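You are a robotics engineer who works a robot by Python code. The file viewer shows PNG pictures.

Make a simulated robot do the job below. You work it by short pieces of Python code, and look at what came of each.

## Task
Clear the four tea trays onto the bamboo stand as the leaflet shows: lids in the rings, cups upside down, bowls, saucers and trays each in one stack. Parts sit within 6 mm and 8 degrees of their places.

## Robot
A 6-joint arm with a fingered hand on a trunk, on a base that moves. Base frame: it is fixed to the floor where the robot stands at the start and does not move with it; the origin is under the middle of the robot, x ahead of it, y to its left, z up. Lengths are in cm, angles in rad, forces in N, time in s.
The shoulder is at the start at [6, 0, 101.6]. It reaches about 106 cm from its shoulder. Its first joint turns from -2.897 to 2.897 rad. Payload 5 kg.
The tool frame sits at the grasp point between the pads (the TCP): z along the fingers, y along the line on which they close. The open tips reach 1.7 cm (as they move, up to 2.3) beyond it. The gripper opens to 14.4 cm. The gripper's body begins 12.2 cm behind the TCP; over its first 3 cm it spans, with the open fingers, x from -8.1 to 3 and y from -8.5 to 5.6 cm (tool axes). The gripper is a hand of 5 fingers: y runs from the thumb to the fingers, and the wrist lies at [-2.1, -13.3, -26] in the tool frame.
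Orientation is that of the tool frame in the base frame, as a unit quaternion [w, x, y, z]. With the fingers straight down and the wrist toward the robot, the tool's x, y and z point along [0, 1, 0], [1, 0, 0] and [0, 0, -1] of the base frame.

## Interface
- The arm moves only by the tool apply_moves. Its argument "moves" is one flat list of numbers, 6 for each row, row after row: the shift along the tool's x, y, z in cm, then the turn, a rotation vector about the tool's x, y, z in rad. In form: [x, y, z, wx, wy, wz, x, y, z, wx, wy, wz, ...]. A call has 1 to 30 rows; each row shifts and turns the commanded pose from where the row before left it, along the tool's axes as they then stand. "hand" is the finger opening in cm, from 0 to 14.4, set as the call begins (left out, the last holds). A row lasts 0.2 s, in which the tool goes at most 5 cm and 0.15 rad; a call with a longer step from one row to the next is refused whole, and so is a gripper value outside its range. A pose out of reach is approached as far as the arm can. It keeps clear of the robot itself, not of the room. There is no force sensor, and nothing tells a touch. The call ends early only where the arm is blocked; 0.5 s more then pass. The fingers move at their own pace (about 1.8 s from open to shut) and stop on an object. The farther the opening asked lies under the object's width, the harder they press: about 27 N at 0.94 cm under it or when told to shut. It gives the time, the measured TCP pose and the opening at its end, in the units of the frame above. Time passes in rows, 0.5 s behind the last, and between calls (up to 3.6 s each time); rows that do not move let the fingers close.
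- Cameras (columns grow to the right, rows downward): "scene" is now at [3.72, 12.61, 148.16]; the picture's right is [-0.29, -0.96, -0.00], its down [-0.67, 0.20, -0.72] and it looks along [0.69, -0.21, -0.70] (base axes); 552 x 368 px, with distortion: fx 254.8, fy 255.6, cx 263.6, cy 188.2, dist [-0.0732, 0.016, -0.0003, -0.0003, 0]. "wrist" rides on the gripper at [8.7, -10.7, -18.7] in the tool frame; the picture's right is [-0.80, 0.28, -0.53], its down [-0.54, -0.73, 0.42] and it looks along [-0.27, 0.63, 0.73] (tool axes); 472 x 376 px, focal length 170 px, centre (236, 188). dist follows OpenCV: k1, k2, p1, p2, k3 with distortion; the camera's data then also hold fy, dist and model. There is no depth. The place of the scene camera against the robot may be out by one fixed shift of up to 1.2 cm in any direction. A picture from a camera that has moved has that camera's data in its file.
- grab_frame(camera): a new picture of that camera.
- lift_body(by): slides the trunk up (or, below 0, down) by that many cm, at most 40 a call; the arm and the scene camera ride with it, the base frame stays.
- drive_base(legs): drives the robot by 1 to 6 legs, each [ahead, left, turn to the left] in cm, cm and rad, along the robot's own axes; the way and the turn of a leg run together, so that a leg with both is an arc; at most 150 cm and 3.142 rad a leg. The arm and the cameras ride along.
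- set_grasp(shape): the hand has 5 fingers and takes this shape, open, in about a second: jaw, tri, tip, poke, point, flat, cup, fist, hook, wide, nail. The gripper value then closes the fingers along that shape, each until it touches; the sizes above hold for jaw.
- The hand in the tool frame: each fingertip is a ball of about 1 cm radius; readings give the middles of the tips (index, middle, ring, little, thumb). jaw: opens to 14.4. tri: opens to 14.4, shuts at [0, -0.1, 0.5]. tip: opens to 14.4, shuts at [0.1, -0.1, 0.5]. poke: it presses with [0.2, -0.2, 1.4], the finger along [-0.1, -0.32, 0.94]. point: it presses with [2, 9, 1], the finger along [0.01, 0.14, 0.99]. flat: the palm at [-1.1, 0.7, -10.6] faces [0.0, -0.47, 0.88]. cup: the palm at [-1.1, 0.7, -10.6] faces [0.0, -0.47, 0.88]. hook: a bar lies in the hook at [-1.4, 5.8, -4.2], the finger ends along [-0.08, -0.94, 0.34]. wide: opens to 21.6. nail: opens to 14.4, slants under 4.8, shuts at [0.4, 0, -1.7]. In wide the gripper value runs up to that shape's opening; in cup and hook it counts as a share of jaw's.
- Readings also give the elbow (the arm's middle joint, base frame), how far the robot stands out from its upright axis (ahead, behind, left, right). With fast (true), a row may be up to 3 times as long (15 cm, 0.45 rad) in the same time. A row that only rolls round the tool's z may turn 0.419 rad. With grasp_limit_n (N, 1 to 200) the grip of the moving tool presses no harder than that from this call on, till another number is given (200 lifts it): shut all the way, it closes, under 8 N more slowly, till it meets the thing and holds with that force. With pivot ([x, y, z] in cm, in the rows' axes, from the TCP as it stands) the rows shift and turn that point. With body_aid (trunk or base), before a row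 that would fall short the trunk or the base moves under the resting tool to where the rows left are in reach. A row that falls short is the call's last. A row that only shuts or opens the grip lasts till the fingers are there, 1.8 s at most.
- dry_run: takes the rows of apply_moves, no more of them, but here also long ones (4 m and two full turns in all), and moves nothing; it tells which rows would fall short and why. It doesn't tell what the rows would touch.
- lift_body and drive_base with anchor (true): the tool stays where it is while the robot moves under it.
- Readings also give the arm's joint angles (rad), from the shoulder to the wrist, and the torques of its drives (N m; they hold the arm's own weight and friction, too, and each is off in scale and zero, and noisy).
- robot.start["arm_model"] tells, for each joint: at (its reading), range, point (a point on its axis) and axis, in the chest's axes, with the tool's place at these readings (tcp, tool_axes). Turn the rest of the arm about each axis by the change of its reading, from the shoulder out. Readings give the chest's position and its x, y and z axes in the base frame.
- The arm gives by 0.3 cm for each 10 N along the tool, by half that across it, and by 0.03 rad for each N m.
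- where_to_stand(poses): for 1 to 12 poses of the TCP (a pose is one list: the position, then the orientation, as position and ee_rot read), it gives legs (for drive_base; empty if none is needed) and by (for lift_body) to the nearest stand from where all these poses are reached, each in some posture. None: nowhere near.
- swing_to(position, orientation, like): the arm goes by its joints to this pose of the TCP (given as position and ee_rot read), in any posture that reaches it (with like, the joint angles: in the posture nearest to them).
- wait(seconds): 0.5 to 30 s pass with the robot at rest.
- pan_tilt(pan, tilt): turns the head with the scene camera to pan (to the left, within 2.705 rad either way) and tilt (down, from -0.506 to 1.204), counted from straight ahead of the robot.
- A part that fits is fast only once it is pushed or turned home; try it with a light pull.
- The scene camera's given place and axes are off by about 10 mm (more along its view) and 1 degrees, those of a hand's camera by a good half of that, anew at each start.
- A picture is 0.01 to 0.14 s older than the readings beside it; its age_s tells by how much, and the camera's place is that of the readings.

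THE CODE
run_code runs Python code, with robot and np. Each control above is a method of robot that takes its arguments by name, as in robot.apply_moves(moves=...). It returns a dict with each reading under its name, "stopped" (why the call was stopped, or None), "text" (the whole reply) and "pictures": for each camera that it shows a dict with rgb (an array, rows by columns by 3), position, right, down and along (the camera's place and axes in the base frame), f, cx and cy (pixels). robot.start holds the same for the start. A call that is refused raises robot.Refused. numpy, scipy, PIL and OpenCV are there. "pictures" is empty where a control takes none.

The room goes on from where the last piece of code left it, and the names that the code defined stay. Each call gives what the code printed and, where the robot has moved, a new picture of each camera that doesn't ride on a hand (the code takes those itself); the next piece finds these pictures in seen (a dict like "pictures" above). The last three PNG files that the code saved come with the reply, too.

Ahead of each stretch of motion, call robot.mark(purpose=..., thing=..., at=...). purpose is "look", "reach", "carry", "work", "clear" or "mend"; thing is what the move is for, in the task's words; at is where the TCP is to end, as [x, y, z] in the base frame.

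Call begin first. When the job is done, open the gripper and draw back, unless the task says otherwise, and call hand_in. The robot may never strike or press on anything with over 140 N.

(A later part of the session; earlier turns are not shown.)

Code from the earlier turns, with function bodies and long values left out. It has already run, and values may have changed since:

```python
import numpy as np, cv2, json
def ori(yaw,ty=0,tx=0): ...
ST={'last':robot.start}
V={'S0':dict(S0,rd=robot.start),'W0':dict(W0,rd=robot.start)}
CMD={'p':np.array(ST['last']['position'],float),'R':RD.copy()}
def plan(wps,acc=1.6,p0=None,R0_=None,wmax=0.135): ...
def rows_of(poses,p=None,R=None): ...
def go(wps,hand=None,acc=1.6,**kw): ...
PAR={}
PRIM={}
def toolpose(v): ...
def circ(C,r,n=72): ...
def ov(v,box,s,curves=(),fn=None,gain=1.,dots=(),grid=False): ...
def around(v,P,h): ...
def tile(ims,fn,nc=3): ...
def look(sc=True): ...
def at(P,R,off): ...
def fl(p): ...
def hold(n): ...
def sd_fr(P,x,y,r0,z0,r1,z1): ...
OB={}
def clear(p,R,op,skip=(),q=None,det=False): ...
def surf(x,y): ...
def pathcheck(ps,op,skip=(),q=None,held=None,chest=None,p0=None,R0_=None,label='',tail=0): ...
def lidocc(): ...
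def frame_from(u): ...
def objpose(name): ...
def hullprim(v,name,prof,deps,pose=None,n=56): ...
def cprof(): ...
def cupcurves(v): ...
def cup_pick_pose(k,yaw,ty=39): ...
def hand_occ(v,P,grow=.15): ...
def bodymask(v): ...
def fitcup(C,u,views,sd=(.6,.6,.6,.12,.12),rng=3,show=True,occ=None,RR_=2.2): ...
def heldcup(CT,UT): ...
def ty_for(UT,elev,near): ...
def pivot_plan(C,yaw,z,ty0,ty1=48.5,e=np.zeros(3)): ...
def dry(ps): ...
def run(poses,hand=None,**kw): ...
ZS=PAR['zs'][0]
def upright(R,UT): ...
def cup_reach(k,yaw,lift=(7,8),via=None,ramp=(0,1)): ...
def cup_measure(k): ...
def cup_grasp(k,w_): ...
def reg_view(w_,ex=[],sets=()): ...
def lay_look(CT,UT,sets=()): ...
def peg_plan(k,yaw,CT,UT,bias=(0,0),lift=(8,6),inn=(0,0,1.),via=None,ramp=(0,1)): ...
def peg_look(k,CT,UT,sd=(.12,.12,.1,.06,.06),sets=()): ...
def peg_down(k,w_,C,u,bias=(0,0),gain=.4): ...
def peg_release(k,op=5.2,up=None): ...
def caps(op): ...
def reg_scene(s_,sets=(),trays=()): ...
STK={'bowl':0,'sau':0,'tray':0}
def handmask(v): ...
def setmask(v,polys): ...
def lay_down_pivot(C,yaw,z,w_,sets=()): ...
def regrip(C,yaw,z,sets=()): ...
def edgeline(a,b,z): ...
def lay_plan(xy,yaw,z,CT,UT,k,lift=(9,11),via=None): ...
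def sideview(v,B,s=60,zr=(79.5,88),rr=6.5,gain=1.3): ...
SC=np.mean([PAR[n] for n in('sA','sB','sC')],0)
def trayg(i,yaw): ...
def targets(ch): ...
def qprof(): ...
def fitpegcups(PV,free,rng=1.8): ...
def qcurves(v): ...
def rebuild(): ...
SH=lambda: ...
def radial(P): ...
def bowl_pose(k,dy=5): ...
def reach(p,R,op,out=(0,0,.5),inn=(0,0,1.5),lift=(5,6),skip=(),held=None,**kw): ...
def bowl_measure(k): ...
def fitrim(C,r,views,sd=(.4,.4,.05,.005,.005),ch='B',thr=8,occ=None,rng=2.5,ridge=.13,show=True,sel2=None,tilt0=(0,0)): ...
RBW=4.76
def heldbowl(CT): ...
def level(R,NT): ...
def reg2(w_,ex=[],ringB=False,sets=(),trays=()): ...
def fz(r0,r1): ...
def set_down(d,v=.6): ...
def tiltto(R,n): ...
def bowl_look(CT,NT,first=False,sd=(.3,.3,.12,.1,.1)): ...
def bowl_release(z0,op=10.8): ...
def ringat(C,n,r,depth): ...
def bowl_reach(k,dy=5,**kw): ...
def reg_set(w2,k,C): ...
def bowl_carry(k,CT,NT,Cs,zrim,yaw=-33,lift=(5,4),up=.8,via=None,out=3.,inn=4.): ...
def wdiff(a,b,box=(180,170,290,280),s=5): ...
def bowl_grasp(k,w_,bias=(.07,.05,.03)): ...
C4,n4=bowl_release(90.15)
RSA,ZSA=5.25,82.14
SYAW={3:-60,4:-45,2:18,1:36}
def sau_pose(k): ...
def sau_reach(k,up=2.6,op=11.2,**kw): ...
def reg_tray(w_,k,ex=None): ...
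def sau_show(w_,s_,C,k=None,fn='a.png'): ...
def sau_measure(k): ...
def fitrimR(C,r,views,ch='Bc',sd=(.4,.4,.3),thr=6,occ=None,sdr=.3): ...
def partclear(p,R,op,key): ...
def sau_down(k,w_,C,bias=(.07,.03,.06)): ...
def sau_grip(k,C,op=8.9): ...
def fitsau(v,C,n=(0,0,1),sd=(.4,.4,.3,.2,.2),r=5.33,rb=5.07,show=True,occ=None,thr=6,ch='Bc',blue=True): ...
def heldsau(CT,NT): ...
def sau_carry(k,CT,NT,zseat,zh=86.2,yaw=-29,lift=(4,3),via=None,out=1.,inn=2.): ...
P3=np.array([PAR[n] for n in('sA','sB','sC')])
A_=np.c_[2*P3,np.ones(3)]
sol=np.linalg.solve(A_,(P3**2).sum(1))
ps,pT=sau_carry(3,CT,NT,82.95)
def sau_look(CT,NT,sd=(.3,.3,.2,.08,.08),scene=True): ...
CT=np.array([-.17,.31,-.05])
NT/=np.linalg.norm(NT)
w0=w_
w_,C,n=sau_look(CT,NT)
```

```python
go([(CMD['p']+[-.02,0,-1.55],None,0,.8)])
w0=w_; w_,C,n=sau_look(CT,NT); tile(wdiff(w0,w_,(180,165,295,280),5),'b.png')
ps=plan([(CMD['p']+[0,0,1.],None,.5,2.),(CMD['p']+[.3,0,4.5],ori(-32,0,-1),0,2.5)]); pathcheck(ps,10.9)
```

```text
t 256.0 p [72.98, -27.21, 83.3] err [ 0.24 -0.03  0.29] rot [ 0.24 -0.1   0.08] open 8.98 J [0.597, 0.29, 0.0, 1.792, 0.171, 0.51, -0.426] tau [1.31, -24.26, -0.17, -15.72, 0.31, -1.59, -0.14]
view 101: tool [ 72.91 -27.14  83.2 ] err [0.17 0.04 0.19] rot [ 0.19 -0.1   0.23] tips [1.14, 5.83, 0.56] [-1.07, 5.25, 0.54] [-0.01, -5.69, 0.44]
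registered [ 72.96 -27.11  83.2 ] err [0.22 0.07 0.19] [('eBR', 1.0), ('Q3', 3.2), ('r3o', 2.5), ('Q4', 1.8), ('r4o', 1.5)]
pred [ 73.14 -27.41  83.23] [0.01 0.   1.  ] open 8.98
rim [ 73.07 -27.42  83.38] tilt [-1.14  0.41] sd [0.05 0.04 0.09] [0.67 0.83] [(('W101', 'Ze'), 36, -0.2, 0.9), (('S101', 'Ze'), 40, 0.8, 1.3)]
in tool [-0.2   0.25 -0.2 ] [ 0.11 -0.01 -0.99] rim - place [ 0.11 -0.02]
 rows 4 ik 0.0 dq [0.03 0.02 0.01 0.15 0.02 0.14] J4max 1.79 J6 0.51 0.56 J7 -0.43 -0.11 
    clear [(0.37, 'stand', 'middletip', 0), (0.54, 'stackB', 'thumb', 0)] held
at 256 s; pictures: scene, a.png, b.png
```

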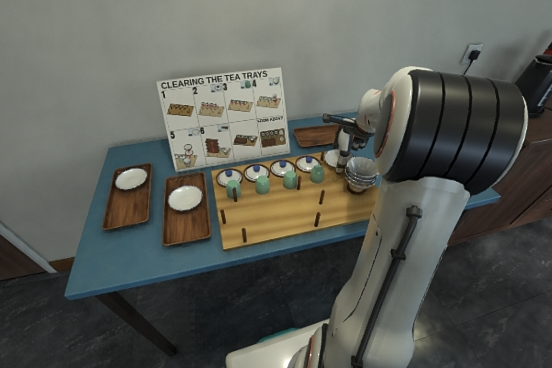

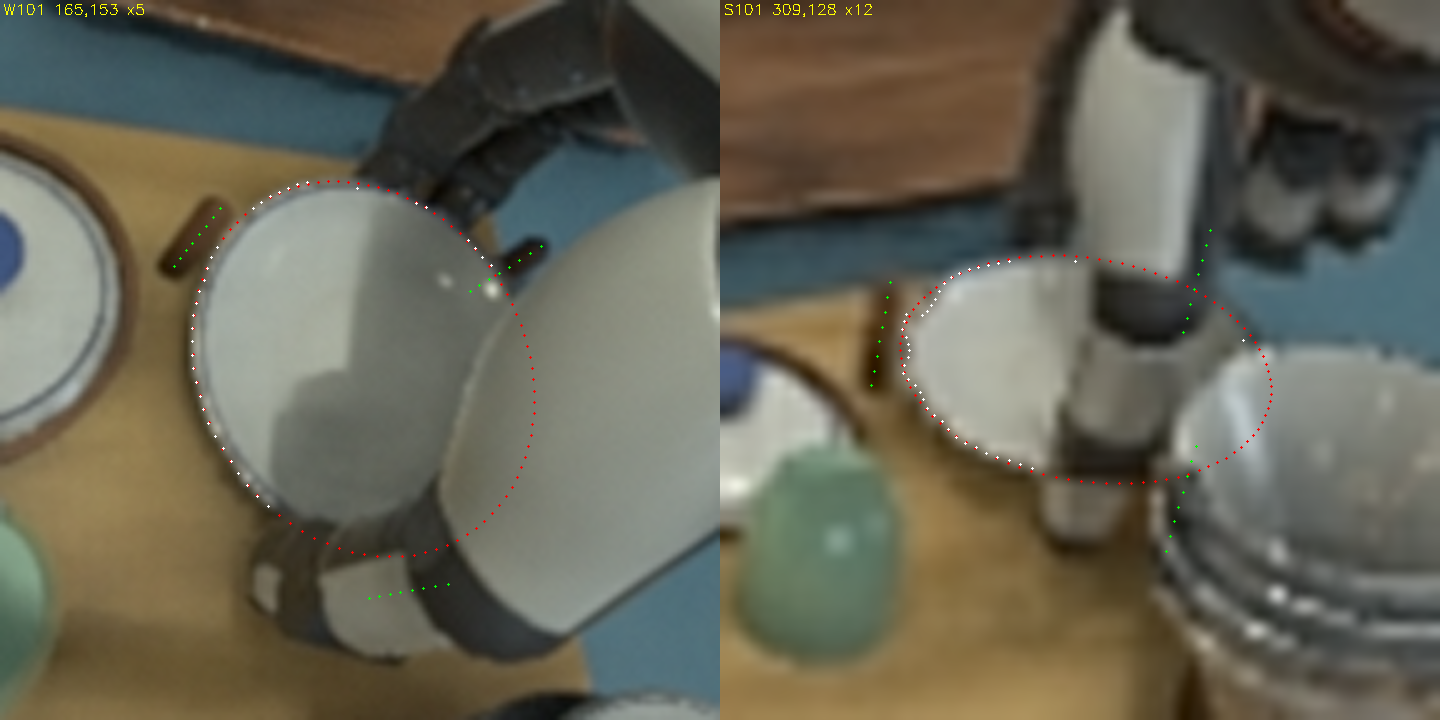

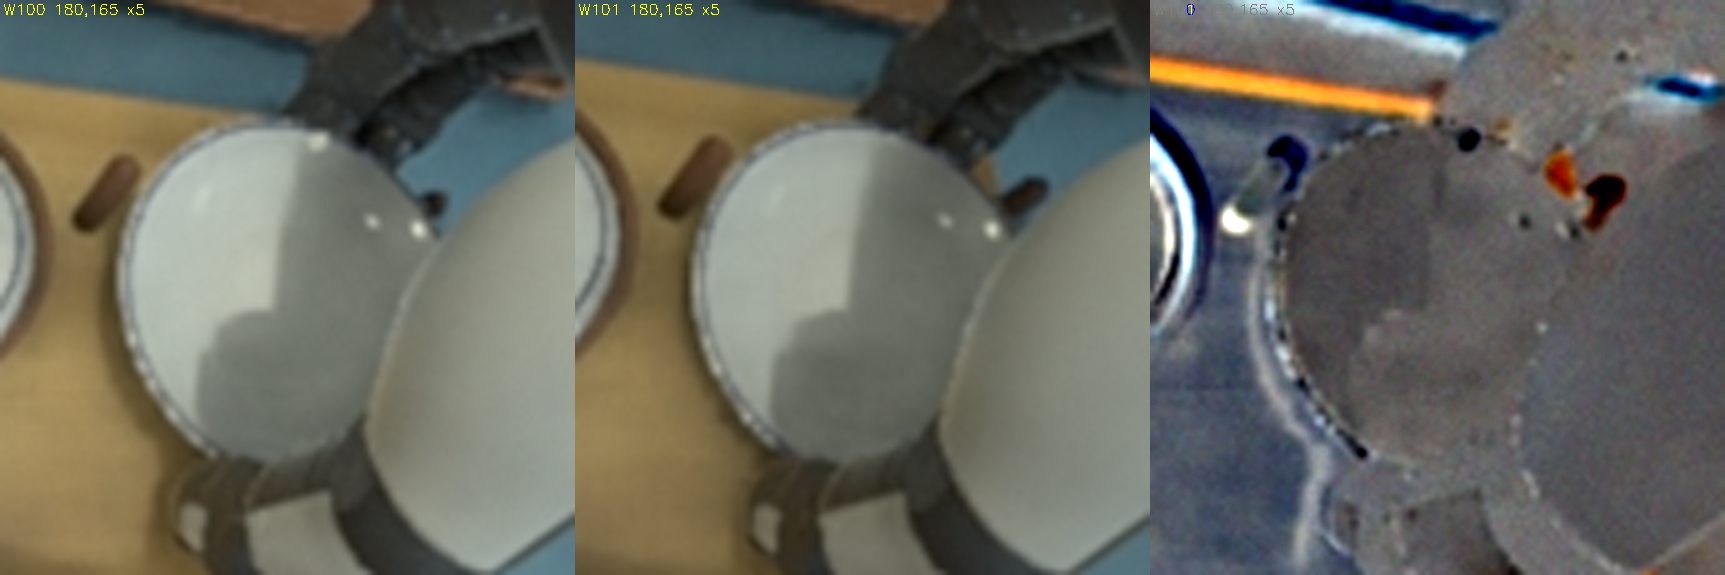

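```python
def sau_release(z0,op=10.8,up=4.5):
    STK['sau']+=1
    ps=plan([(CMD['p']+[0,0,1.],None,.5,2.),(CMD['p']+[.4,-.1,up],ori(-32,0,-1),0,2.5)])
    robot.mark(purpose='clear',thing='saucer on the stack',at=fl(ps[-1][0]))
    run(hold(3)+ps,hand=op)
    w_,s_=look(); p_,R_=reg2(w_,[(*SC,5.6,82.5,z0+.2),(60.15,-26.9,5.2,85,90.3),(*PAR['rB'],3.6,81.5,85)]); setmask(s_,[])
    occ=[(*PAR[m],.6,ZS,ZS+3.9) for m in('sA','sB','sC')]+[(60.15,-26.9,5.1,86,90.3)]
    C,n=fitsau([w_,s_],[*SC,z0],sd=(.4,.4,.4,.1,.1),ch='B',r=5.28,blue=False,occ=occ); print('off',C[:2]-SC)
    OB['stackS']=lambda P,z=C[2]:sd_fr(P,*SC,5.3,ZS+1.2,5.3,z+.05)
    pins=np.concatenate([np.array([[*PAR[m],z] for z in np.linspace(ZS,ZS+3.8,8)]) for m in('sA','sB','sC')])
    tile([ov(w_,around(w_,C,60),6,[PRIM['Ze'][1](0),pins],gain=1.2,dots=ST['dots'][w_]),ov(s_,around(s_,C+[-5,0,0],36),10,[PRIM['Ze'][1](0),pins,circ(C4,RBW,36)],gain=1.2,dots=ST['dots'][s_])],'a.png')
    return C,n
S1,ns=sau_release(82.92)
```

```text
t 258.8 p [73.31, -27.39, 87.74] err [ 0.17 -0.11  0.23] rot [ 0.21  0.01 -0.2 ] open 10.7 J [0.541, 0.232, 0.0, 1.756, -0.168, 0.567, -0.106] tau [-0.05, -24.21, 0.03, -17.94, 0.17, -2.06, -0.1]
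view 102: tool [ 73.15 -27.52  87.6 ] err [ 0.01 -0.24  0.09] rot [ 0.11 -0.06 -0.2 ] tips [1.23, 6.39, 0.51] [-1.22, 6.45, 0.62] [-0.02, -6.6, 0.35]
registered [ 73.24 -27.39  87.65] err [ 0.1  -0.11  0.13] [('eFR', 1.3), ('eBR', 0.5), ('Q3', 1.6), ('r3o', 2.5), ('Q4', 2.9), ('r4o', 1.0)]
rim [ 72.95 -27.68  82.94] tilt [2.89 0.63] sd [0.04 0.04 0.07] [0.41 0.56] [(('W102', 'Ze'), 63, 0.4, 1.9), (('S102', 'Ze'), 56, 0.4, 1.2)]
off [-0.01 -0.29]
at 259 s; pictures: scene, a.png
```

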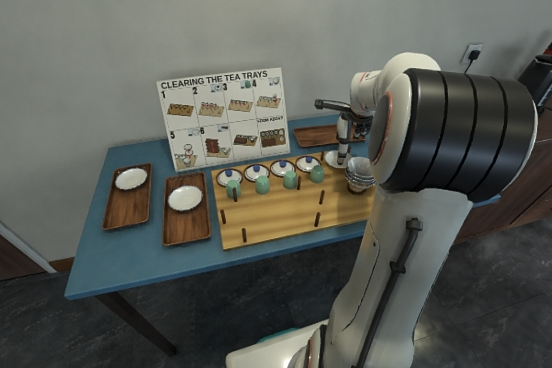

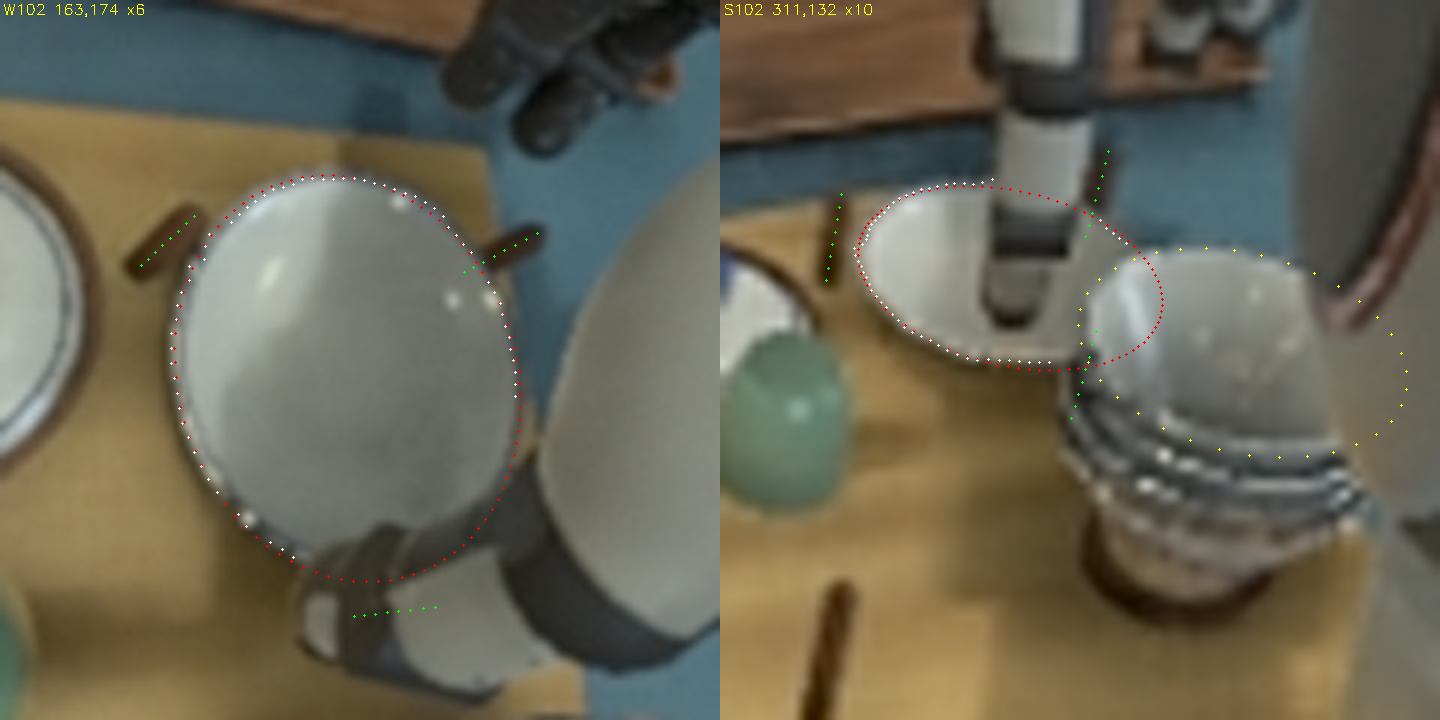

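```python
bx=(335,150,385,200)
tile(wdiff('S97','S102',bx,10)+wdiff('S99','S102',bx,10),'a.png')
```

```text
at 259 s; pictures: a.png
```

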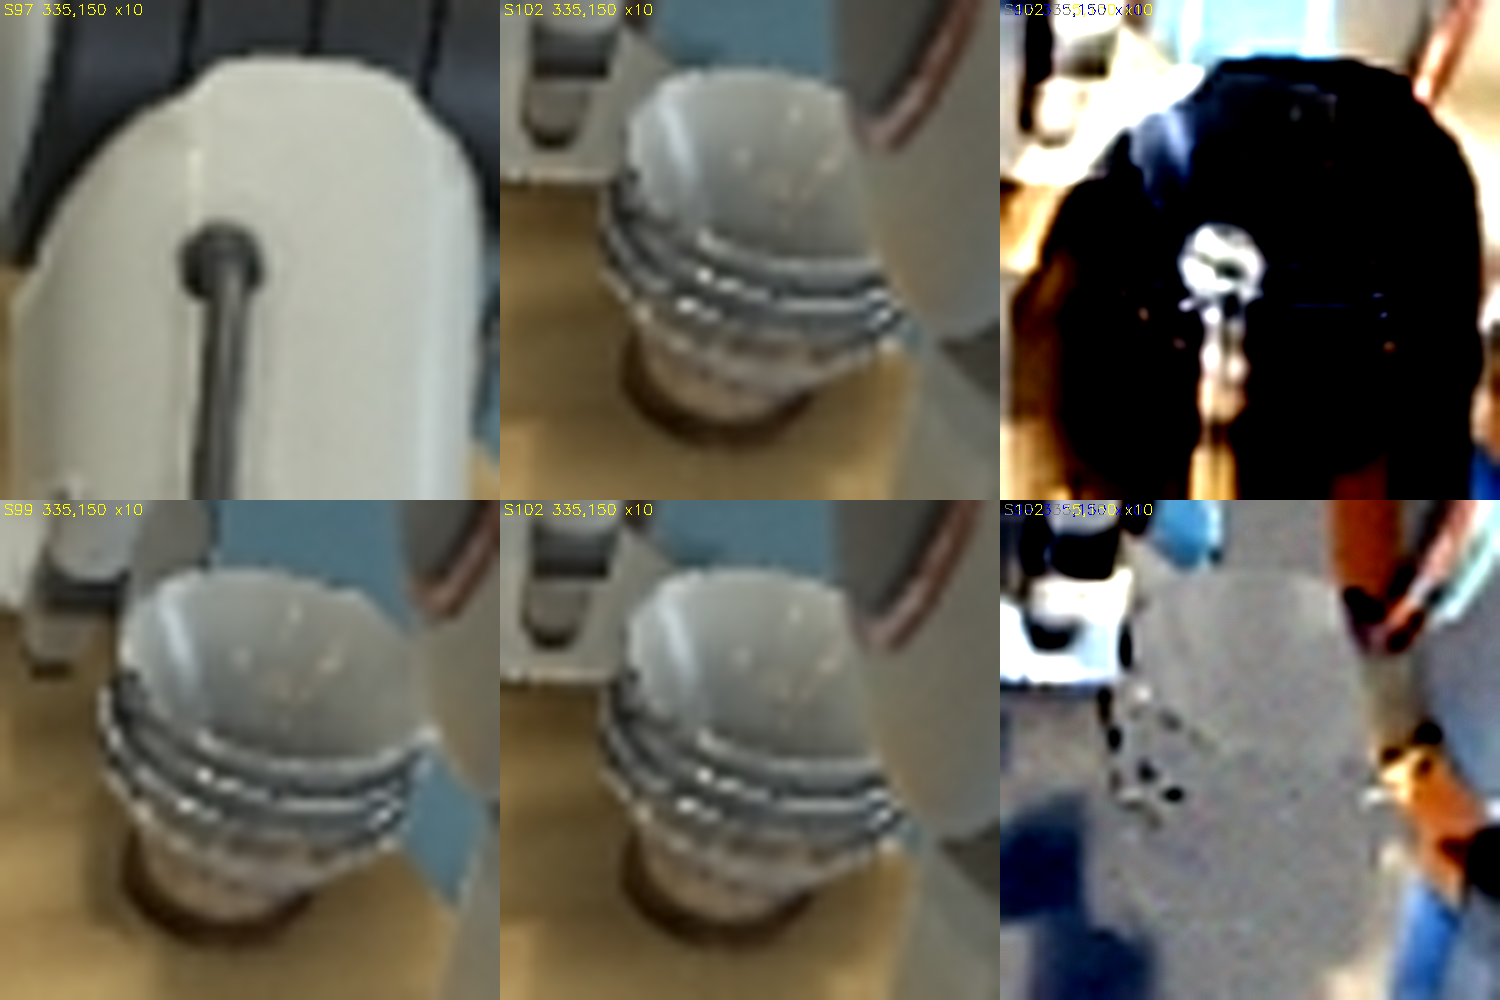

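```python
CS0=np.array([-.08,.15,.39]); TXS=-.8
ps=sau_reach(4,out=(0,0,1.),inn=(0,0,1.),lift=(2,3),op=11.1)
print(np.array([p for p,R in ps]).round(1)); print(robot.dry_run(moves=rows_of(ps))['text'])
for yaw in range(-54,-35,3):
    R=ori(yaw,0,TXS); print(yaw,partclear(at([*PAR['B4'],ZSA],R,CS0),R,11.1,'tray4'))
```

```text
end [(0.23, 'tray4', 'indextip'), (0.86, 'table', 'thumbtip'), (15.74, 'sideboard', 'palm')]
 rows 11 ik 0.0 dq [0.06 0.09 0.13 0.01 0.04 0.04] J4max 1.76 J6 0.57 0.91 J7 -0.45 -0.11 
    clear [(0.42, 'stackB', 'thumbtip', 2), (1.86, 'sau4', 'thumbtip', 10), (5.59, 'tray4', 'middletip', 6)] held 
[[ 73.1 -27.3  88.5]
 [ 72.9 -29.6  89.2]
 [ 72.5 -33.4  89.4]
 [ 72.  -37.7  89.4]
 [ 71.5 -42.   89.3]
 [ 71.  -46.3  89. ]
 [ 70.6 -50.5  88.6]
 [ 70.1 -54.8  88.1]
 [ 69.7 -58.5  87.2]
 [ 69.5 -60.2  86. ]
 [ 69.5 -60.2  85.1]]
every row is in reach
fingertips at the last pose, as now bent (base frame): [[74.9, -63.9, 84.7], [73.2, -65.7, 84.6], [66.3, -61.9, 93.0], [65.0, -62.9, 93.9], [64.9, -55.6, 84.6]]
-54 {'indextip': 0.55, 'middletip': -0.15, 'thumbtip': 0.32}
-51 {'indextip': 0.51, 'middletip': 0.05, 'thumbtip': 0.33}
-48 {'indextip': 0.36, 'middletip': 0.27, 'thumbtip': 0.33}
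-45 {'indextip': 0.23, 'middletip': 0.5, 'thumbtip': 0.33}
-42 {'indextip': 0.12, 'middletip': 0.52, 'thumbtip': 0.33}
-39 {'indextip': 0.02, 'middletip': 0.52, 'thumbtip': 0.33}
-36 {'indextip': -0.06, 'middletip': 0.52, 'thumbtip': 0.33}
at 259 s; pictures: scene
```

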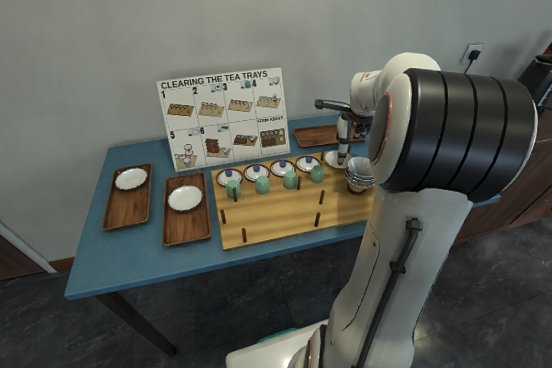

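```python
SYAW[4]=-47
ps=sau_reach(4,out=(.5,-.2,1.),inn=(0,0,1.),lift=(6,3),op=11.1,via=[(77,-40,92)])
print(np.array([p for p,R in ps]).round(1))
mn=min(clear(p,R,11.1,skip=['sau4'])[0] for p,R in ps); print(mn); assert mn>1.2
run(ps,hand=11.1); w_,C=sau_measure(4)
C,n=fitsau(w_,C,sd=(.3,.3,.03,.003,.003),ch='neut',thr=8,r=5.38,blue=False)
C_,n=fitsau(w_,C,sd=(.3,.3,.03,.003,.003),ch='Bc',thr=6,r=5.3,blue=False)
```

```text
end [(0.32, 'tray4', 'indextip'), (0.86, 'table', 'thumbtip'), (15.84, 'sideboard', 'palm')]
 rows 12 ik 0.0 dq [0.05 0.08 0.1  0.01 0.04 0.04] J4max 1.76 J6 0.57 0.89 J7 -0.39 -0.11 
    clear [(1.39, 'stackB', 'thumbtip', 0), (1.86, 'sau4', 'thumbtip', 11), (4.55, 'tray4', 'thumbtip', 9), (8.61, 'tray3', 'indextip', 5)] held 
[[ 73.6 -27.4  88.4]
 [ 74.5 -28.4  90.2]
 [ 75.2 -31.7  91.4]
 [ 75.2 -35.8  91.7]
 [ 74.7 -39.9  91.4]
 [ 74.  -44.   91. ]
 [ 73.1 -48.   90.3]
 [ 72.1 -51.9  89.5]
 [ 71.  -55.8  88.6]
 [ 70.  -58.9  87.4]
 [ 69.5 -60.2  85.9]
 [ 69.5 -60.2  85.1]]
1.55
t 261.5 p [69.46, -60.35, 84.98] err [-0.06 -0.13 -0.1 ] rot [ 0.01 -0.17  0.07] open 10.85 J [0.927, 0.834, 0.0, 0.901, -0.133, 0.873, -0.382] tau [-0.06, -37.4, -0.05, -18.47, 0.41, -1.91, -0.04]
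view 103: tool [ 69.65 -60.16  85.  ] err [ 0.13  0.06 -0.08] rot [ 0.13 -0.15  0.02] tips [1.22, 6.47, 0.51] [-1.33, 6.47, 0.57] [-0.06, -6.74, 0.41]
tool err [ 0.12  0.02 -0.04] [('tr4', 43, 0.6)]
rim [ 69.56 -60.41  82.13] tilt [-0.43  0.28] sd [0.03 0.05 0.08] [0.4  0.48] [(('W103', 'Ze'), 45, 1.8)]
rim [ 69.67 -60.49  82.16] tilt [-0.19 -0.12] sd [0.02 0.02 0.03] [0.16 0.17] [(('W103', 'Ze'), 63, -0.9, 1.5)]
rim [ 69.69 -60.4   82.16] tilt [-0.02 -0.05] sd [0.02 0.02 0.03] [0.16 0.17] [(('W103', 'Ze'), 63, -0.1, 0.7)]
at 262 s; pictures: scene, a.png
```

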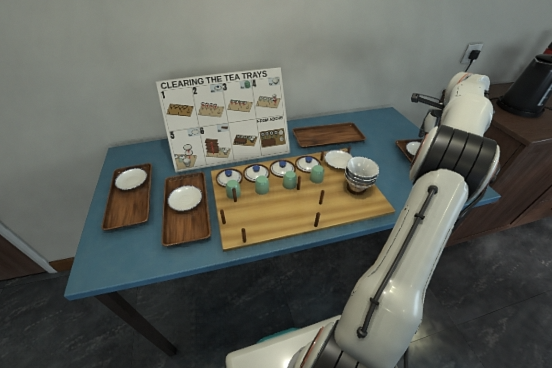

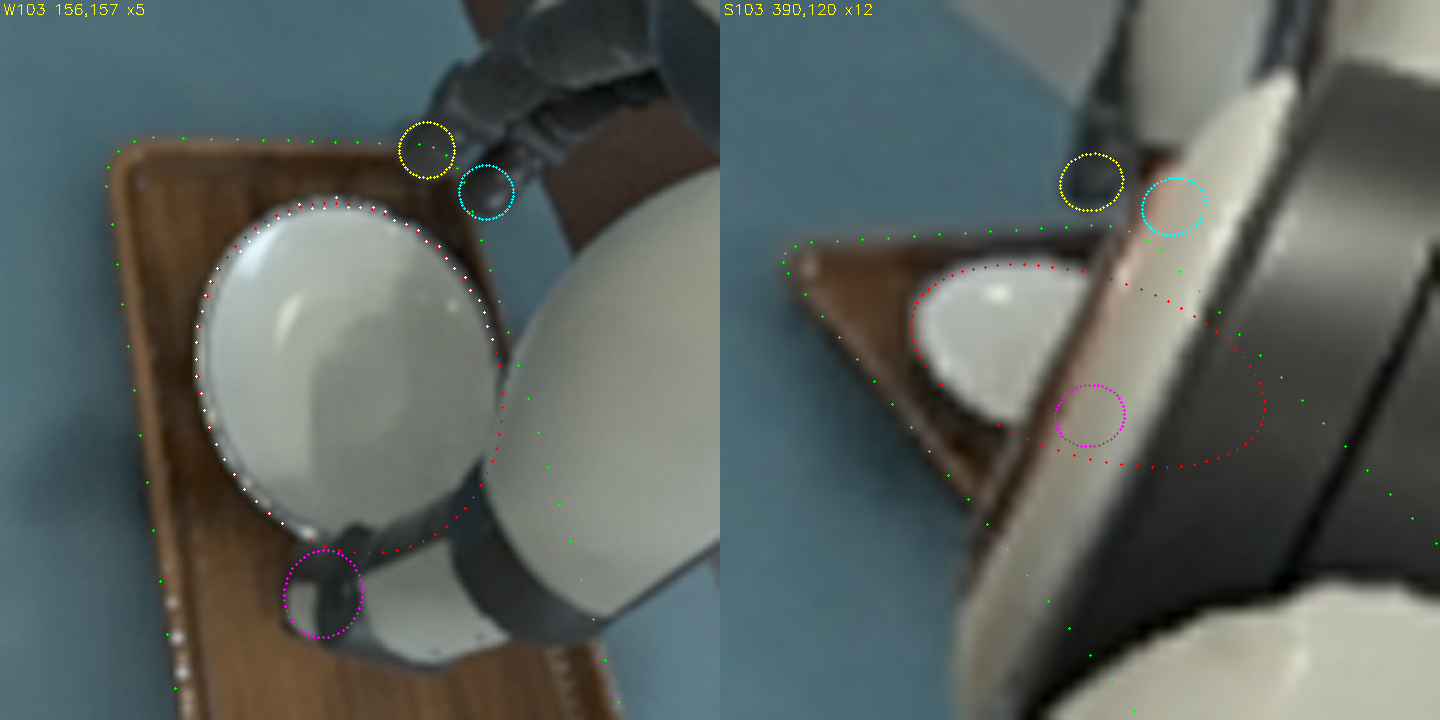

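```python
w_,C=sau_down(4,w_,np.array([69.68,-60.42,82.14]),bias=(.07,.03,.03))
```

```text
{'indextip': 0.16, 'middletip': 0.27, 'thumbtip': 0.33}
t 262.6 p [69.53, -60.55, 82.51] err [-0.02 -0.27 -0.01] rot [-0.03 -0.07 -0.18] open 10.84 J [0.927, 0.85, 0.0, 0.939, -0.108, 0.81, -0.374] tau [0.02, -37.01, 0.01, -18.04, 0.5, -1.9, 0.0]
view 104: tool [ 69.63 -60.42  82.55] err [ 0.08 -0.14  0.03] rot [ 0.02 -0.11  0.02] tips [1.22, 6.47, 0.51] [-1.33, 6.47, 0.57] [-0.06, -6.74, 0.41]
tool err [ 0.11 -0.08  0.03] [('tr4', 40, 0.5)]
rim [ 69.66 -60.44  82.14] tilt [ 0.01 -0.08] sd [0.02 0.02 0.03] [0.24 0.26] [(('W104', 'Ze'), 42, 1.0)]
left to go [-0.04  0.08 -0.02] tips z [82.14 82.07 82.04]
at 263 s; pictures: scene, a.png
```

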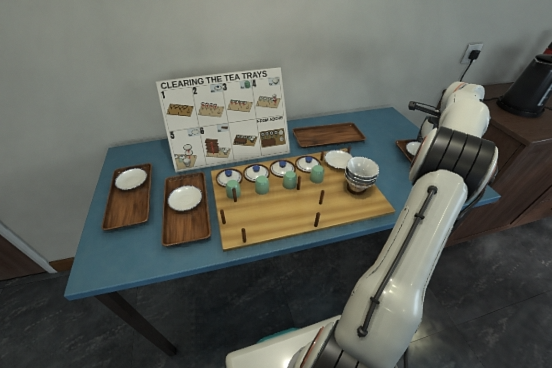

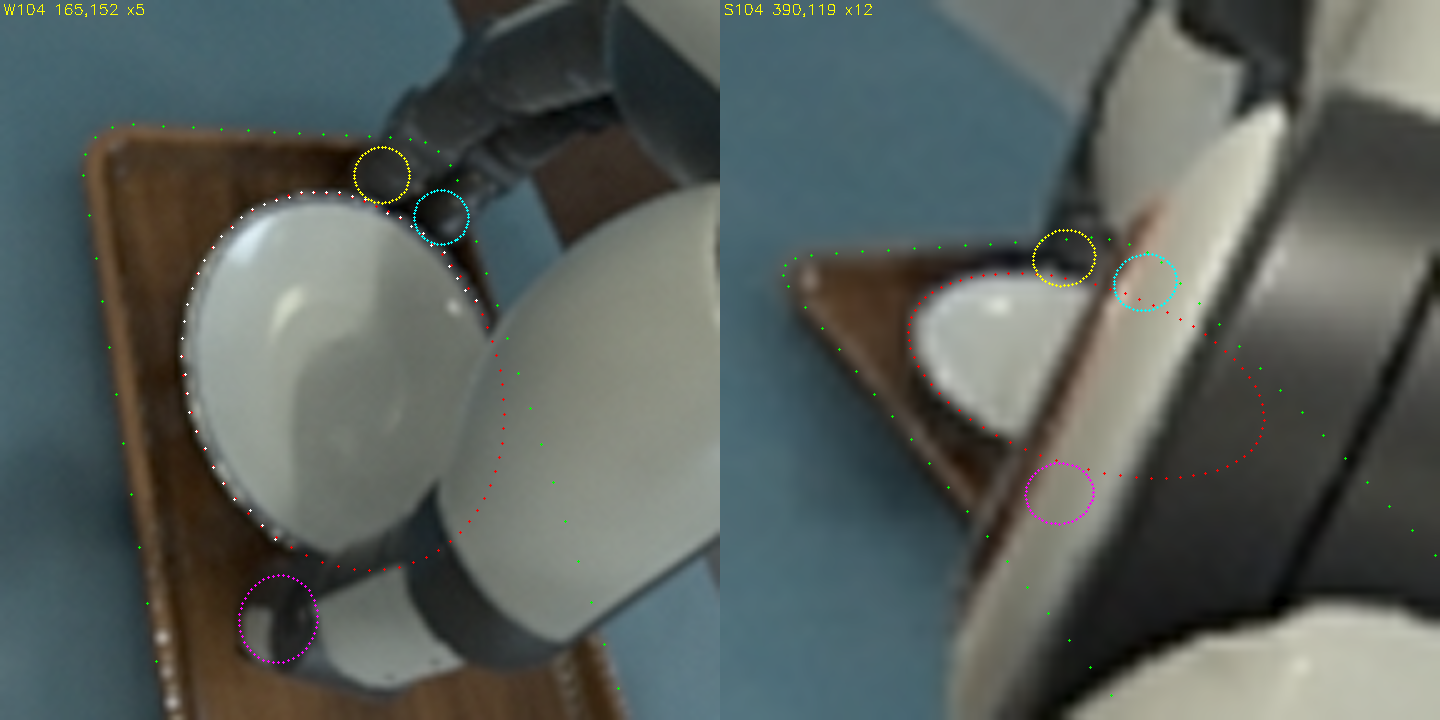

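```python
def sau_lift(k,w_,CT,NT):
    robot.mark(purpose='carry',thing=f'saucer of tray {k} between the three pins',at=fl([*SC,83.3+.8*STK['sau']]))
    go([(CMD['p']+[0,0,2.],None,0,1.2)])
    w0=w_; w_,s_=look(); p_,R_=reg_tray(w_,k,ex=[(*PAR[f'B{k}'],5.6,83,84.5)])
    C,n=fitsau(w_,p_+R_@CT,R_@NT,sd=(.25,.25,.08,.06,.06),ch='Bc',r=5.3,blue=False); print('in tool',R_.T@(C-p_),R_.T@n)
    sau_show(w_,s_,C,k); tile(wdiff(w0,w_,(180,165,295,280),5),'b.png'); return w_,R_.T@(C-p_),R_.T@n
w_,CT,NT=sau_grip(4,C,op=9.0)
assert 9.3<ST['last']['opening']<10.3
w_,CT2,NT2=sau_lift(4,w_,CT,NT)
```

```text
t 263.7 p [69.53, -60.53, 82.49] err [-0.02 -0.25 -0.03] rot [-0.03 -0.07 -0.18] open 9.87 J [0.927, 0.848, 0.0, 0.939, -0.108, 0.81, -0.372] tau [0.18, -37.06, 0.0, -18.59, 0.44, -1.91, -0.1]
view 105: tool [ 69.62 -60.4   82.53] err [ 0.08 -0.12  0.01] rot [ 0.02 -0.09  0.01] tips [1.16, 5.72, 0.61] [-1.36, 5.8, 0.57] [0.0, -6.09, 0.49]
tool err [ 0.09 -0.06 -0.01] [('tr4', 40, 0.5)]
rim [ 69.68 -60.45  82.14] tilt [-0.62 -0.44] sd [0.02 0.04 0.05] [0.53 0.75] [(('W105', 'Ze'), 34, 0.7)]
in tool [-0.05  0.1   0.37] [ 0.  0. -1.] tips z [81.99 82.03 81.93]
t 264.7 p [69.68, -60.39, 84.55] err [ 0.13 -0.11  0.03] rot [-0.03 -0.07 -0.18] open 9.79 J [0.925, 0.836, 0.0, 0.909, -0.129, 0.857, -0.377] tau [-0.04, -36.82, 0.1, -19.07, 0.31, -1.86, -0.1]
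view 106: tool [ 69.59 -60.24  84.65] err [0.04 0.04 0.13] rot [-0.09 -0.13 -0.02] tips [1.16, 5.72, 0.61] [-1.36, 5.8, 0.57] [0.04, -5.97, 0.4]
tool err [0.12 0.05 0.09] [('tr4', 40, 1.1)]
rim [ 69.73 -60.29  84.22] tilt [ 0.12 -0.86] sd [0.03 0.05 0.08] [0.7  0.84] [(('W106', 'Ze'), 46, 0.1, 0.9)]
in tool [0.01 0.08 0.39] [-0.01  0.01 -1.  ]
at 265 s; pictures: scene, a.png, b.png
```

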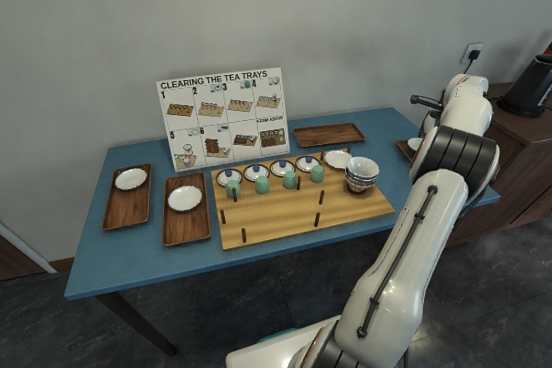

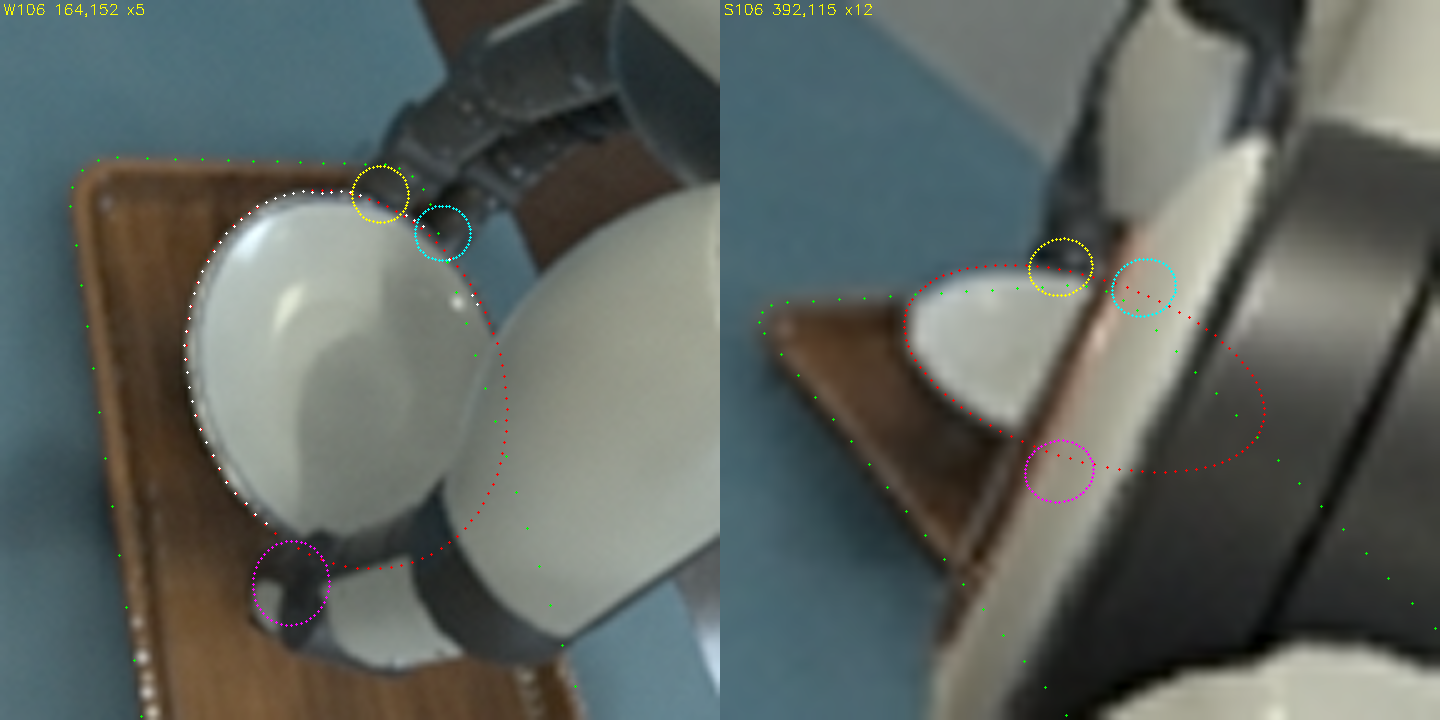

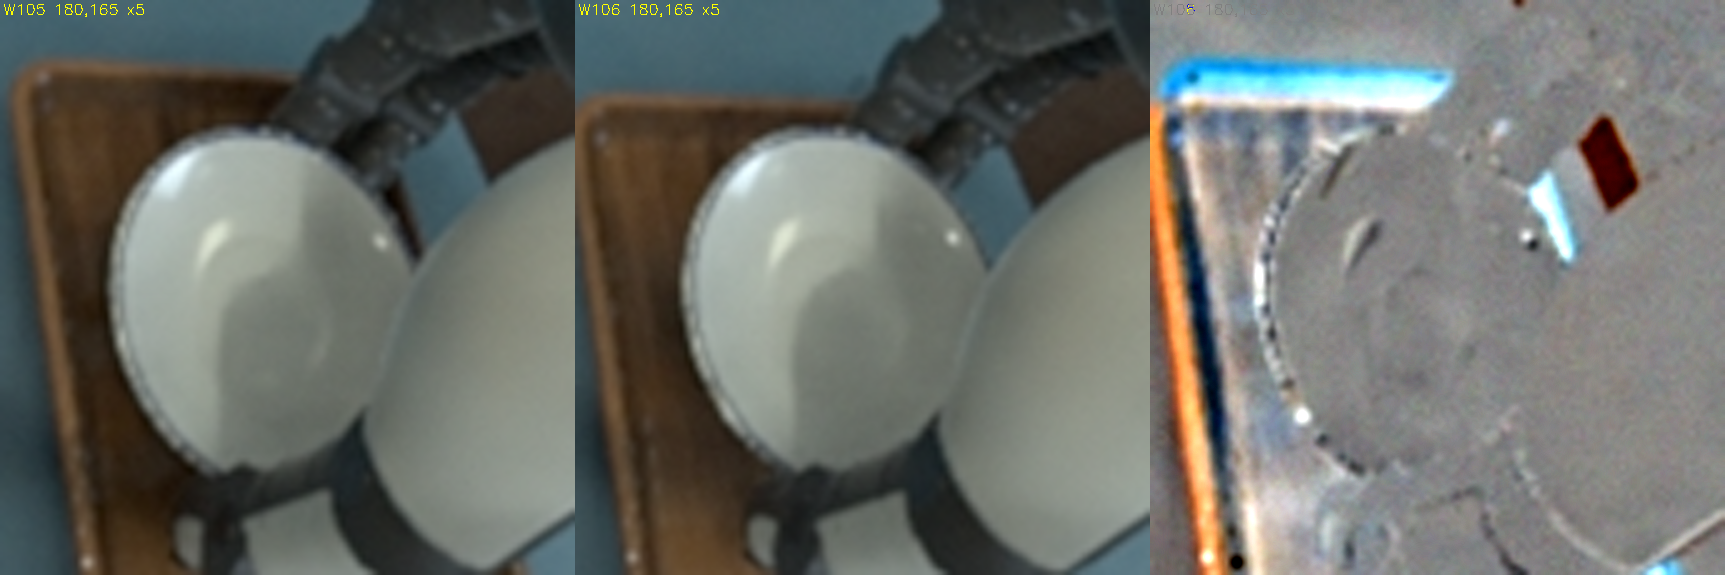

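```python
CT=np.array([-.02,.1,.37]); NT=np.array([-.005,.01,-1]); NT/=np.linalg.norm(NT)
ps,pT=sau_carry(4,CT,NT,83.95,zh=86.1,via=[(77,-40,92)],lift=(3,5),out=.5,inn=1.5)
```

```text
end clear [(0.0, 'stackS', 'thumbtip'), (0.82, 'sB', 'middletip'), (1.04, 'stackB', 'thumbtip')] [(0.56, 'stackS', 'indextip'), (0.7, 'stackB', 'thumbtip'), (1.21, 'sB', 'middletip')]
 rows 12 ik 0.0 dq [0.05 0.08 0.11 0.01 0.04 0.02] J4max 1.77 J6 0.54 0.87 J7 -0.38 -0.24 
    clear [(0.89, 'sB', 'middletip', 11), (0.93, 'stackB', 'thumbtip', 10), (3.32, 'table', 'thumbtip', 0)] held (2.62, 'stackB', 9)
[(33.0, np.float64(85.4), (2.9, 'tray4')), (31.1, np.float64(86.7), (3.5, 'tray4')), (27.7, np.float64(87.9), (4.2, 'tray4')), (23.8, np.float64(89.0), (5.3, 'tray4')), (19.8, np.float64(89.8), (7.3, 'tray4')), (15.7, np.float64(90.5), (6.7, 'sB')), (11.6, np.float64(90.9), (5.0, 'sB')), (7.5, np.float64(91.1), (4.0, 'sB')), (3.4, np.float64(90.7), (3.6, 'stackB')), (0.5, np.float64(89.2), (2.6, 'stackB')), (0.1, np.float64(87.3), (1.3, 'sB')), (0.1, np.float64(86.4), (0.6, 'sB'))]
at 265 s; pictures: none, as the robot has not moved
```

```python
w0=w_; run(ps); w_,C,n=sau_look(CT,NT,sd=(.2,.2,.1,.04,.04)); tile(wdiff(w0,w_,(180,165,295,280),5),'b.png')
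```

```text
t 267.6 p [72.79, -27.3, 86.63] err [-0.02  0.08  0.19] rot [ 0.25 -0.07 -0.08] open 9.74 J [0.555, 0.239, 0.0, 1.772, -0.079, 0.553, -0.236] tau [0.61, -25.54, 0.13, -17.83, 0.34, -2.0, -0.12]
view 107: tool [ 72.7  -27.32  86.59] err [-0.11  0.05  0.15] rot [ 0.31 -0.09 -0.02] tips [1.16, 5.72, 0.61] [-1.36, 5.8, 0.57] [0.04, -5.97, 0.4]
registered [ 72.78 -27.27  86.55] err [-0.03  0.11  0.11] [('eBR', 0.5), ('Q3', 2.6), ('r3o', 2.7), ('Q4', 3.1), ('r4o', 1.4)]
pred [ 72.86 -27.34  86.18] [-0.   -0.01  1.  ] open 9.74
rim [ 72.74 -27.28  86.19] tilt [1.91 1.64] sd [0.04 0.04 0.07] [0.49 0.62] [(('W107', 'Ze'), 40, 0.1, 1.2), (('S107', 'Ze'), 43, 0.4, 1.1)]
in tool [-0.03 -0.03  0.36] [-0.01  0.05 -1.  ] rim - place [-0.22  0.11]
at 268 s; pictures: scene, a.png, b.png
```

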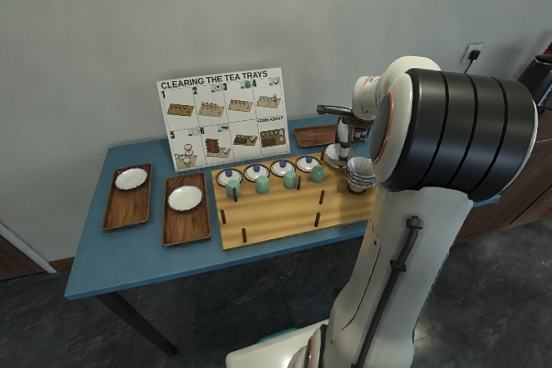

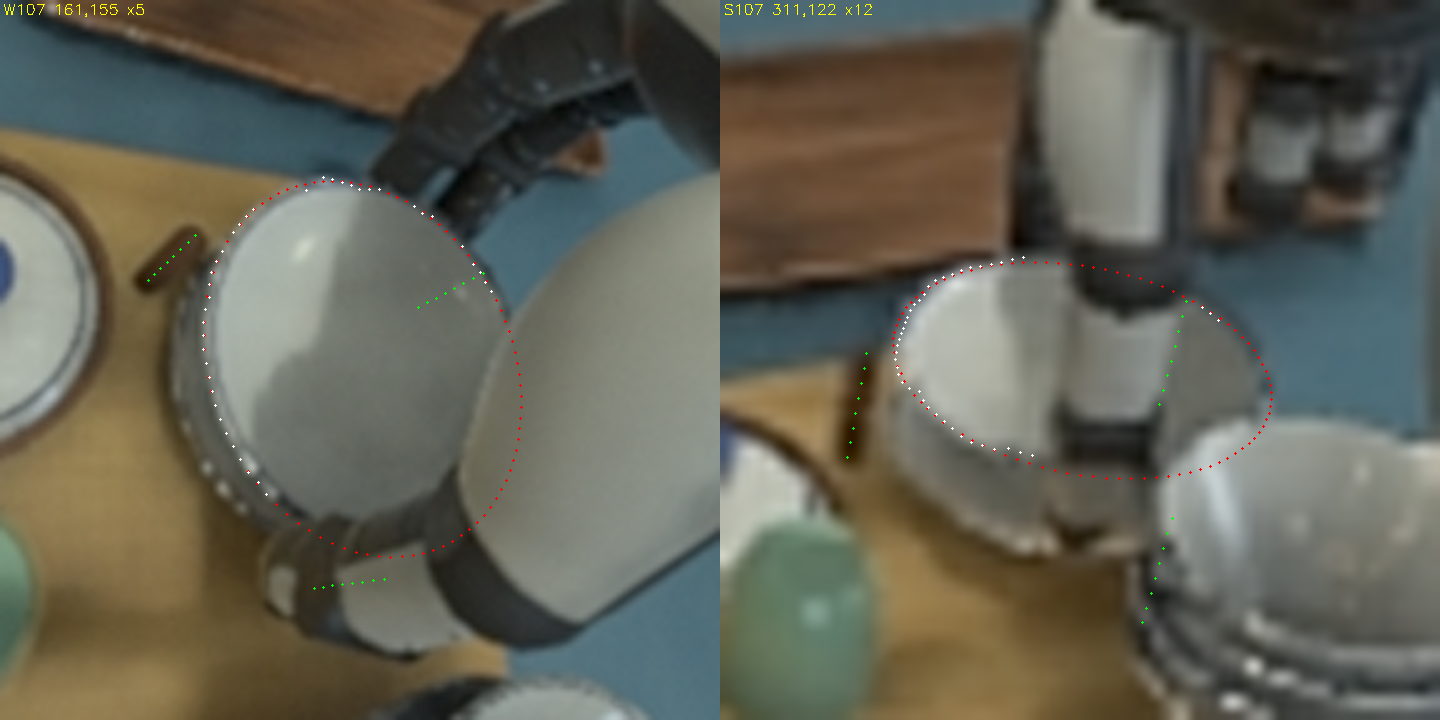

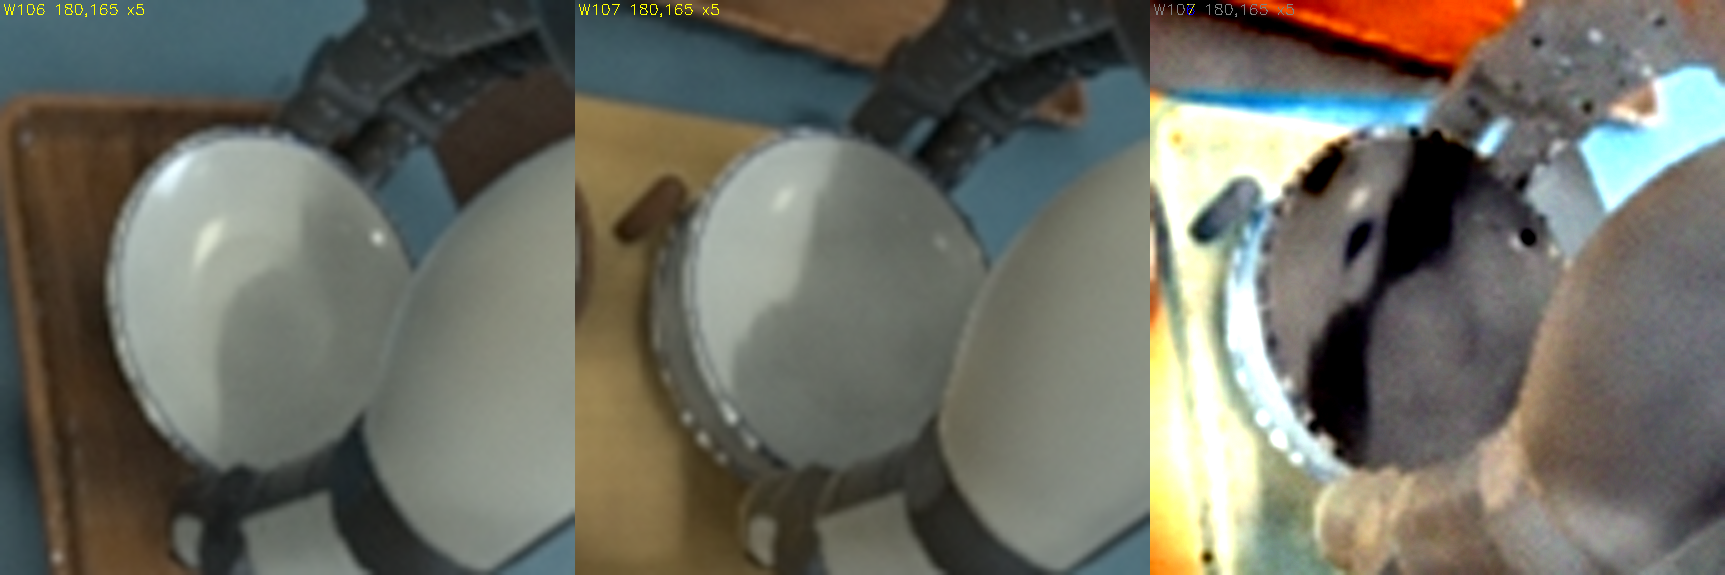

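```python
go([(CMD['p']+[.05,-.02,-.6],None,.4,1.),(CMD['p']+[.0,0,-2.05],None,0,.8)])
w0=w_; w_,C,n=sau_look(CT,NT,sd=(.1,.1,.05,.02,.02)); tile(wdiff(w0,w_,(180,165,295,280),5),'b.png')
```

```text
t 269.2 p [72.81, -27.45, 84.37] err [ 0.   -0.07 -0.02] rot [ 0.15 -0.13 -0.08] open 9.96 J [0.557, 0.262, 0.0, 1.799, -0.052, 0.492, -0.23] tau [0.3, -24.83, -0.11, -16.53, 0.16, -1.7, -0.12]
view 108: tool [ 72.76 -27.44  84.21] err [-0.05 -0.06 -0.18] rot [ 0.2  -0.13 -0.01] tips [1.16, 5.72, 0.61] [-1.25, 5.72, 0.57] [-0.03, -6.05, 0.51]
registered [ 72.84 -27.37  84.32] err [ 0.03  0.01 -0.07] [('eBR', 1.3), ('Q3', 3.5), ('r3o', 3.1), ('Q4', 3.1), ('r4o', 1.4)]
pred [ 72.92 -27.44  83.95] [-0. -0.  1.] open 9.96
rim [ 72.8  -27.4   83.91] tilt [0.42 0.57] sd [0.03 0.03 0.04] [0.48 0.54] [(('W108', 'Ze'), 44, 0.1, 1.5), (('S108', 'Ze'), 41, 0.3, 1.9)]
in tool [-0.04 -0.02  0.41] [-0.    0.02 -1.  ] rim - place [-0.15 -0.  ]
at 269 s; pictures: scene, a.png, b.png
```

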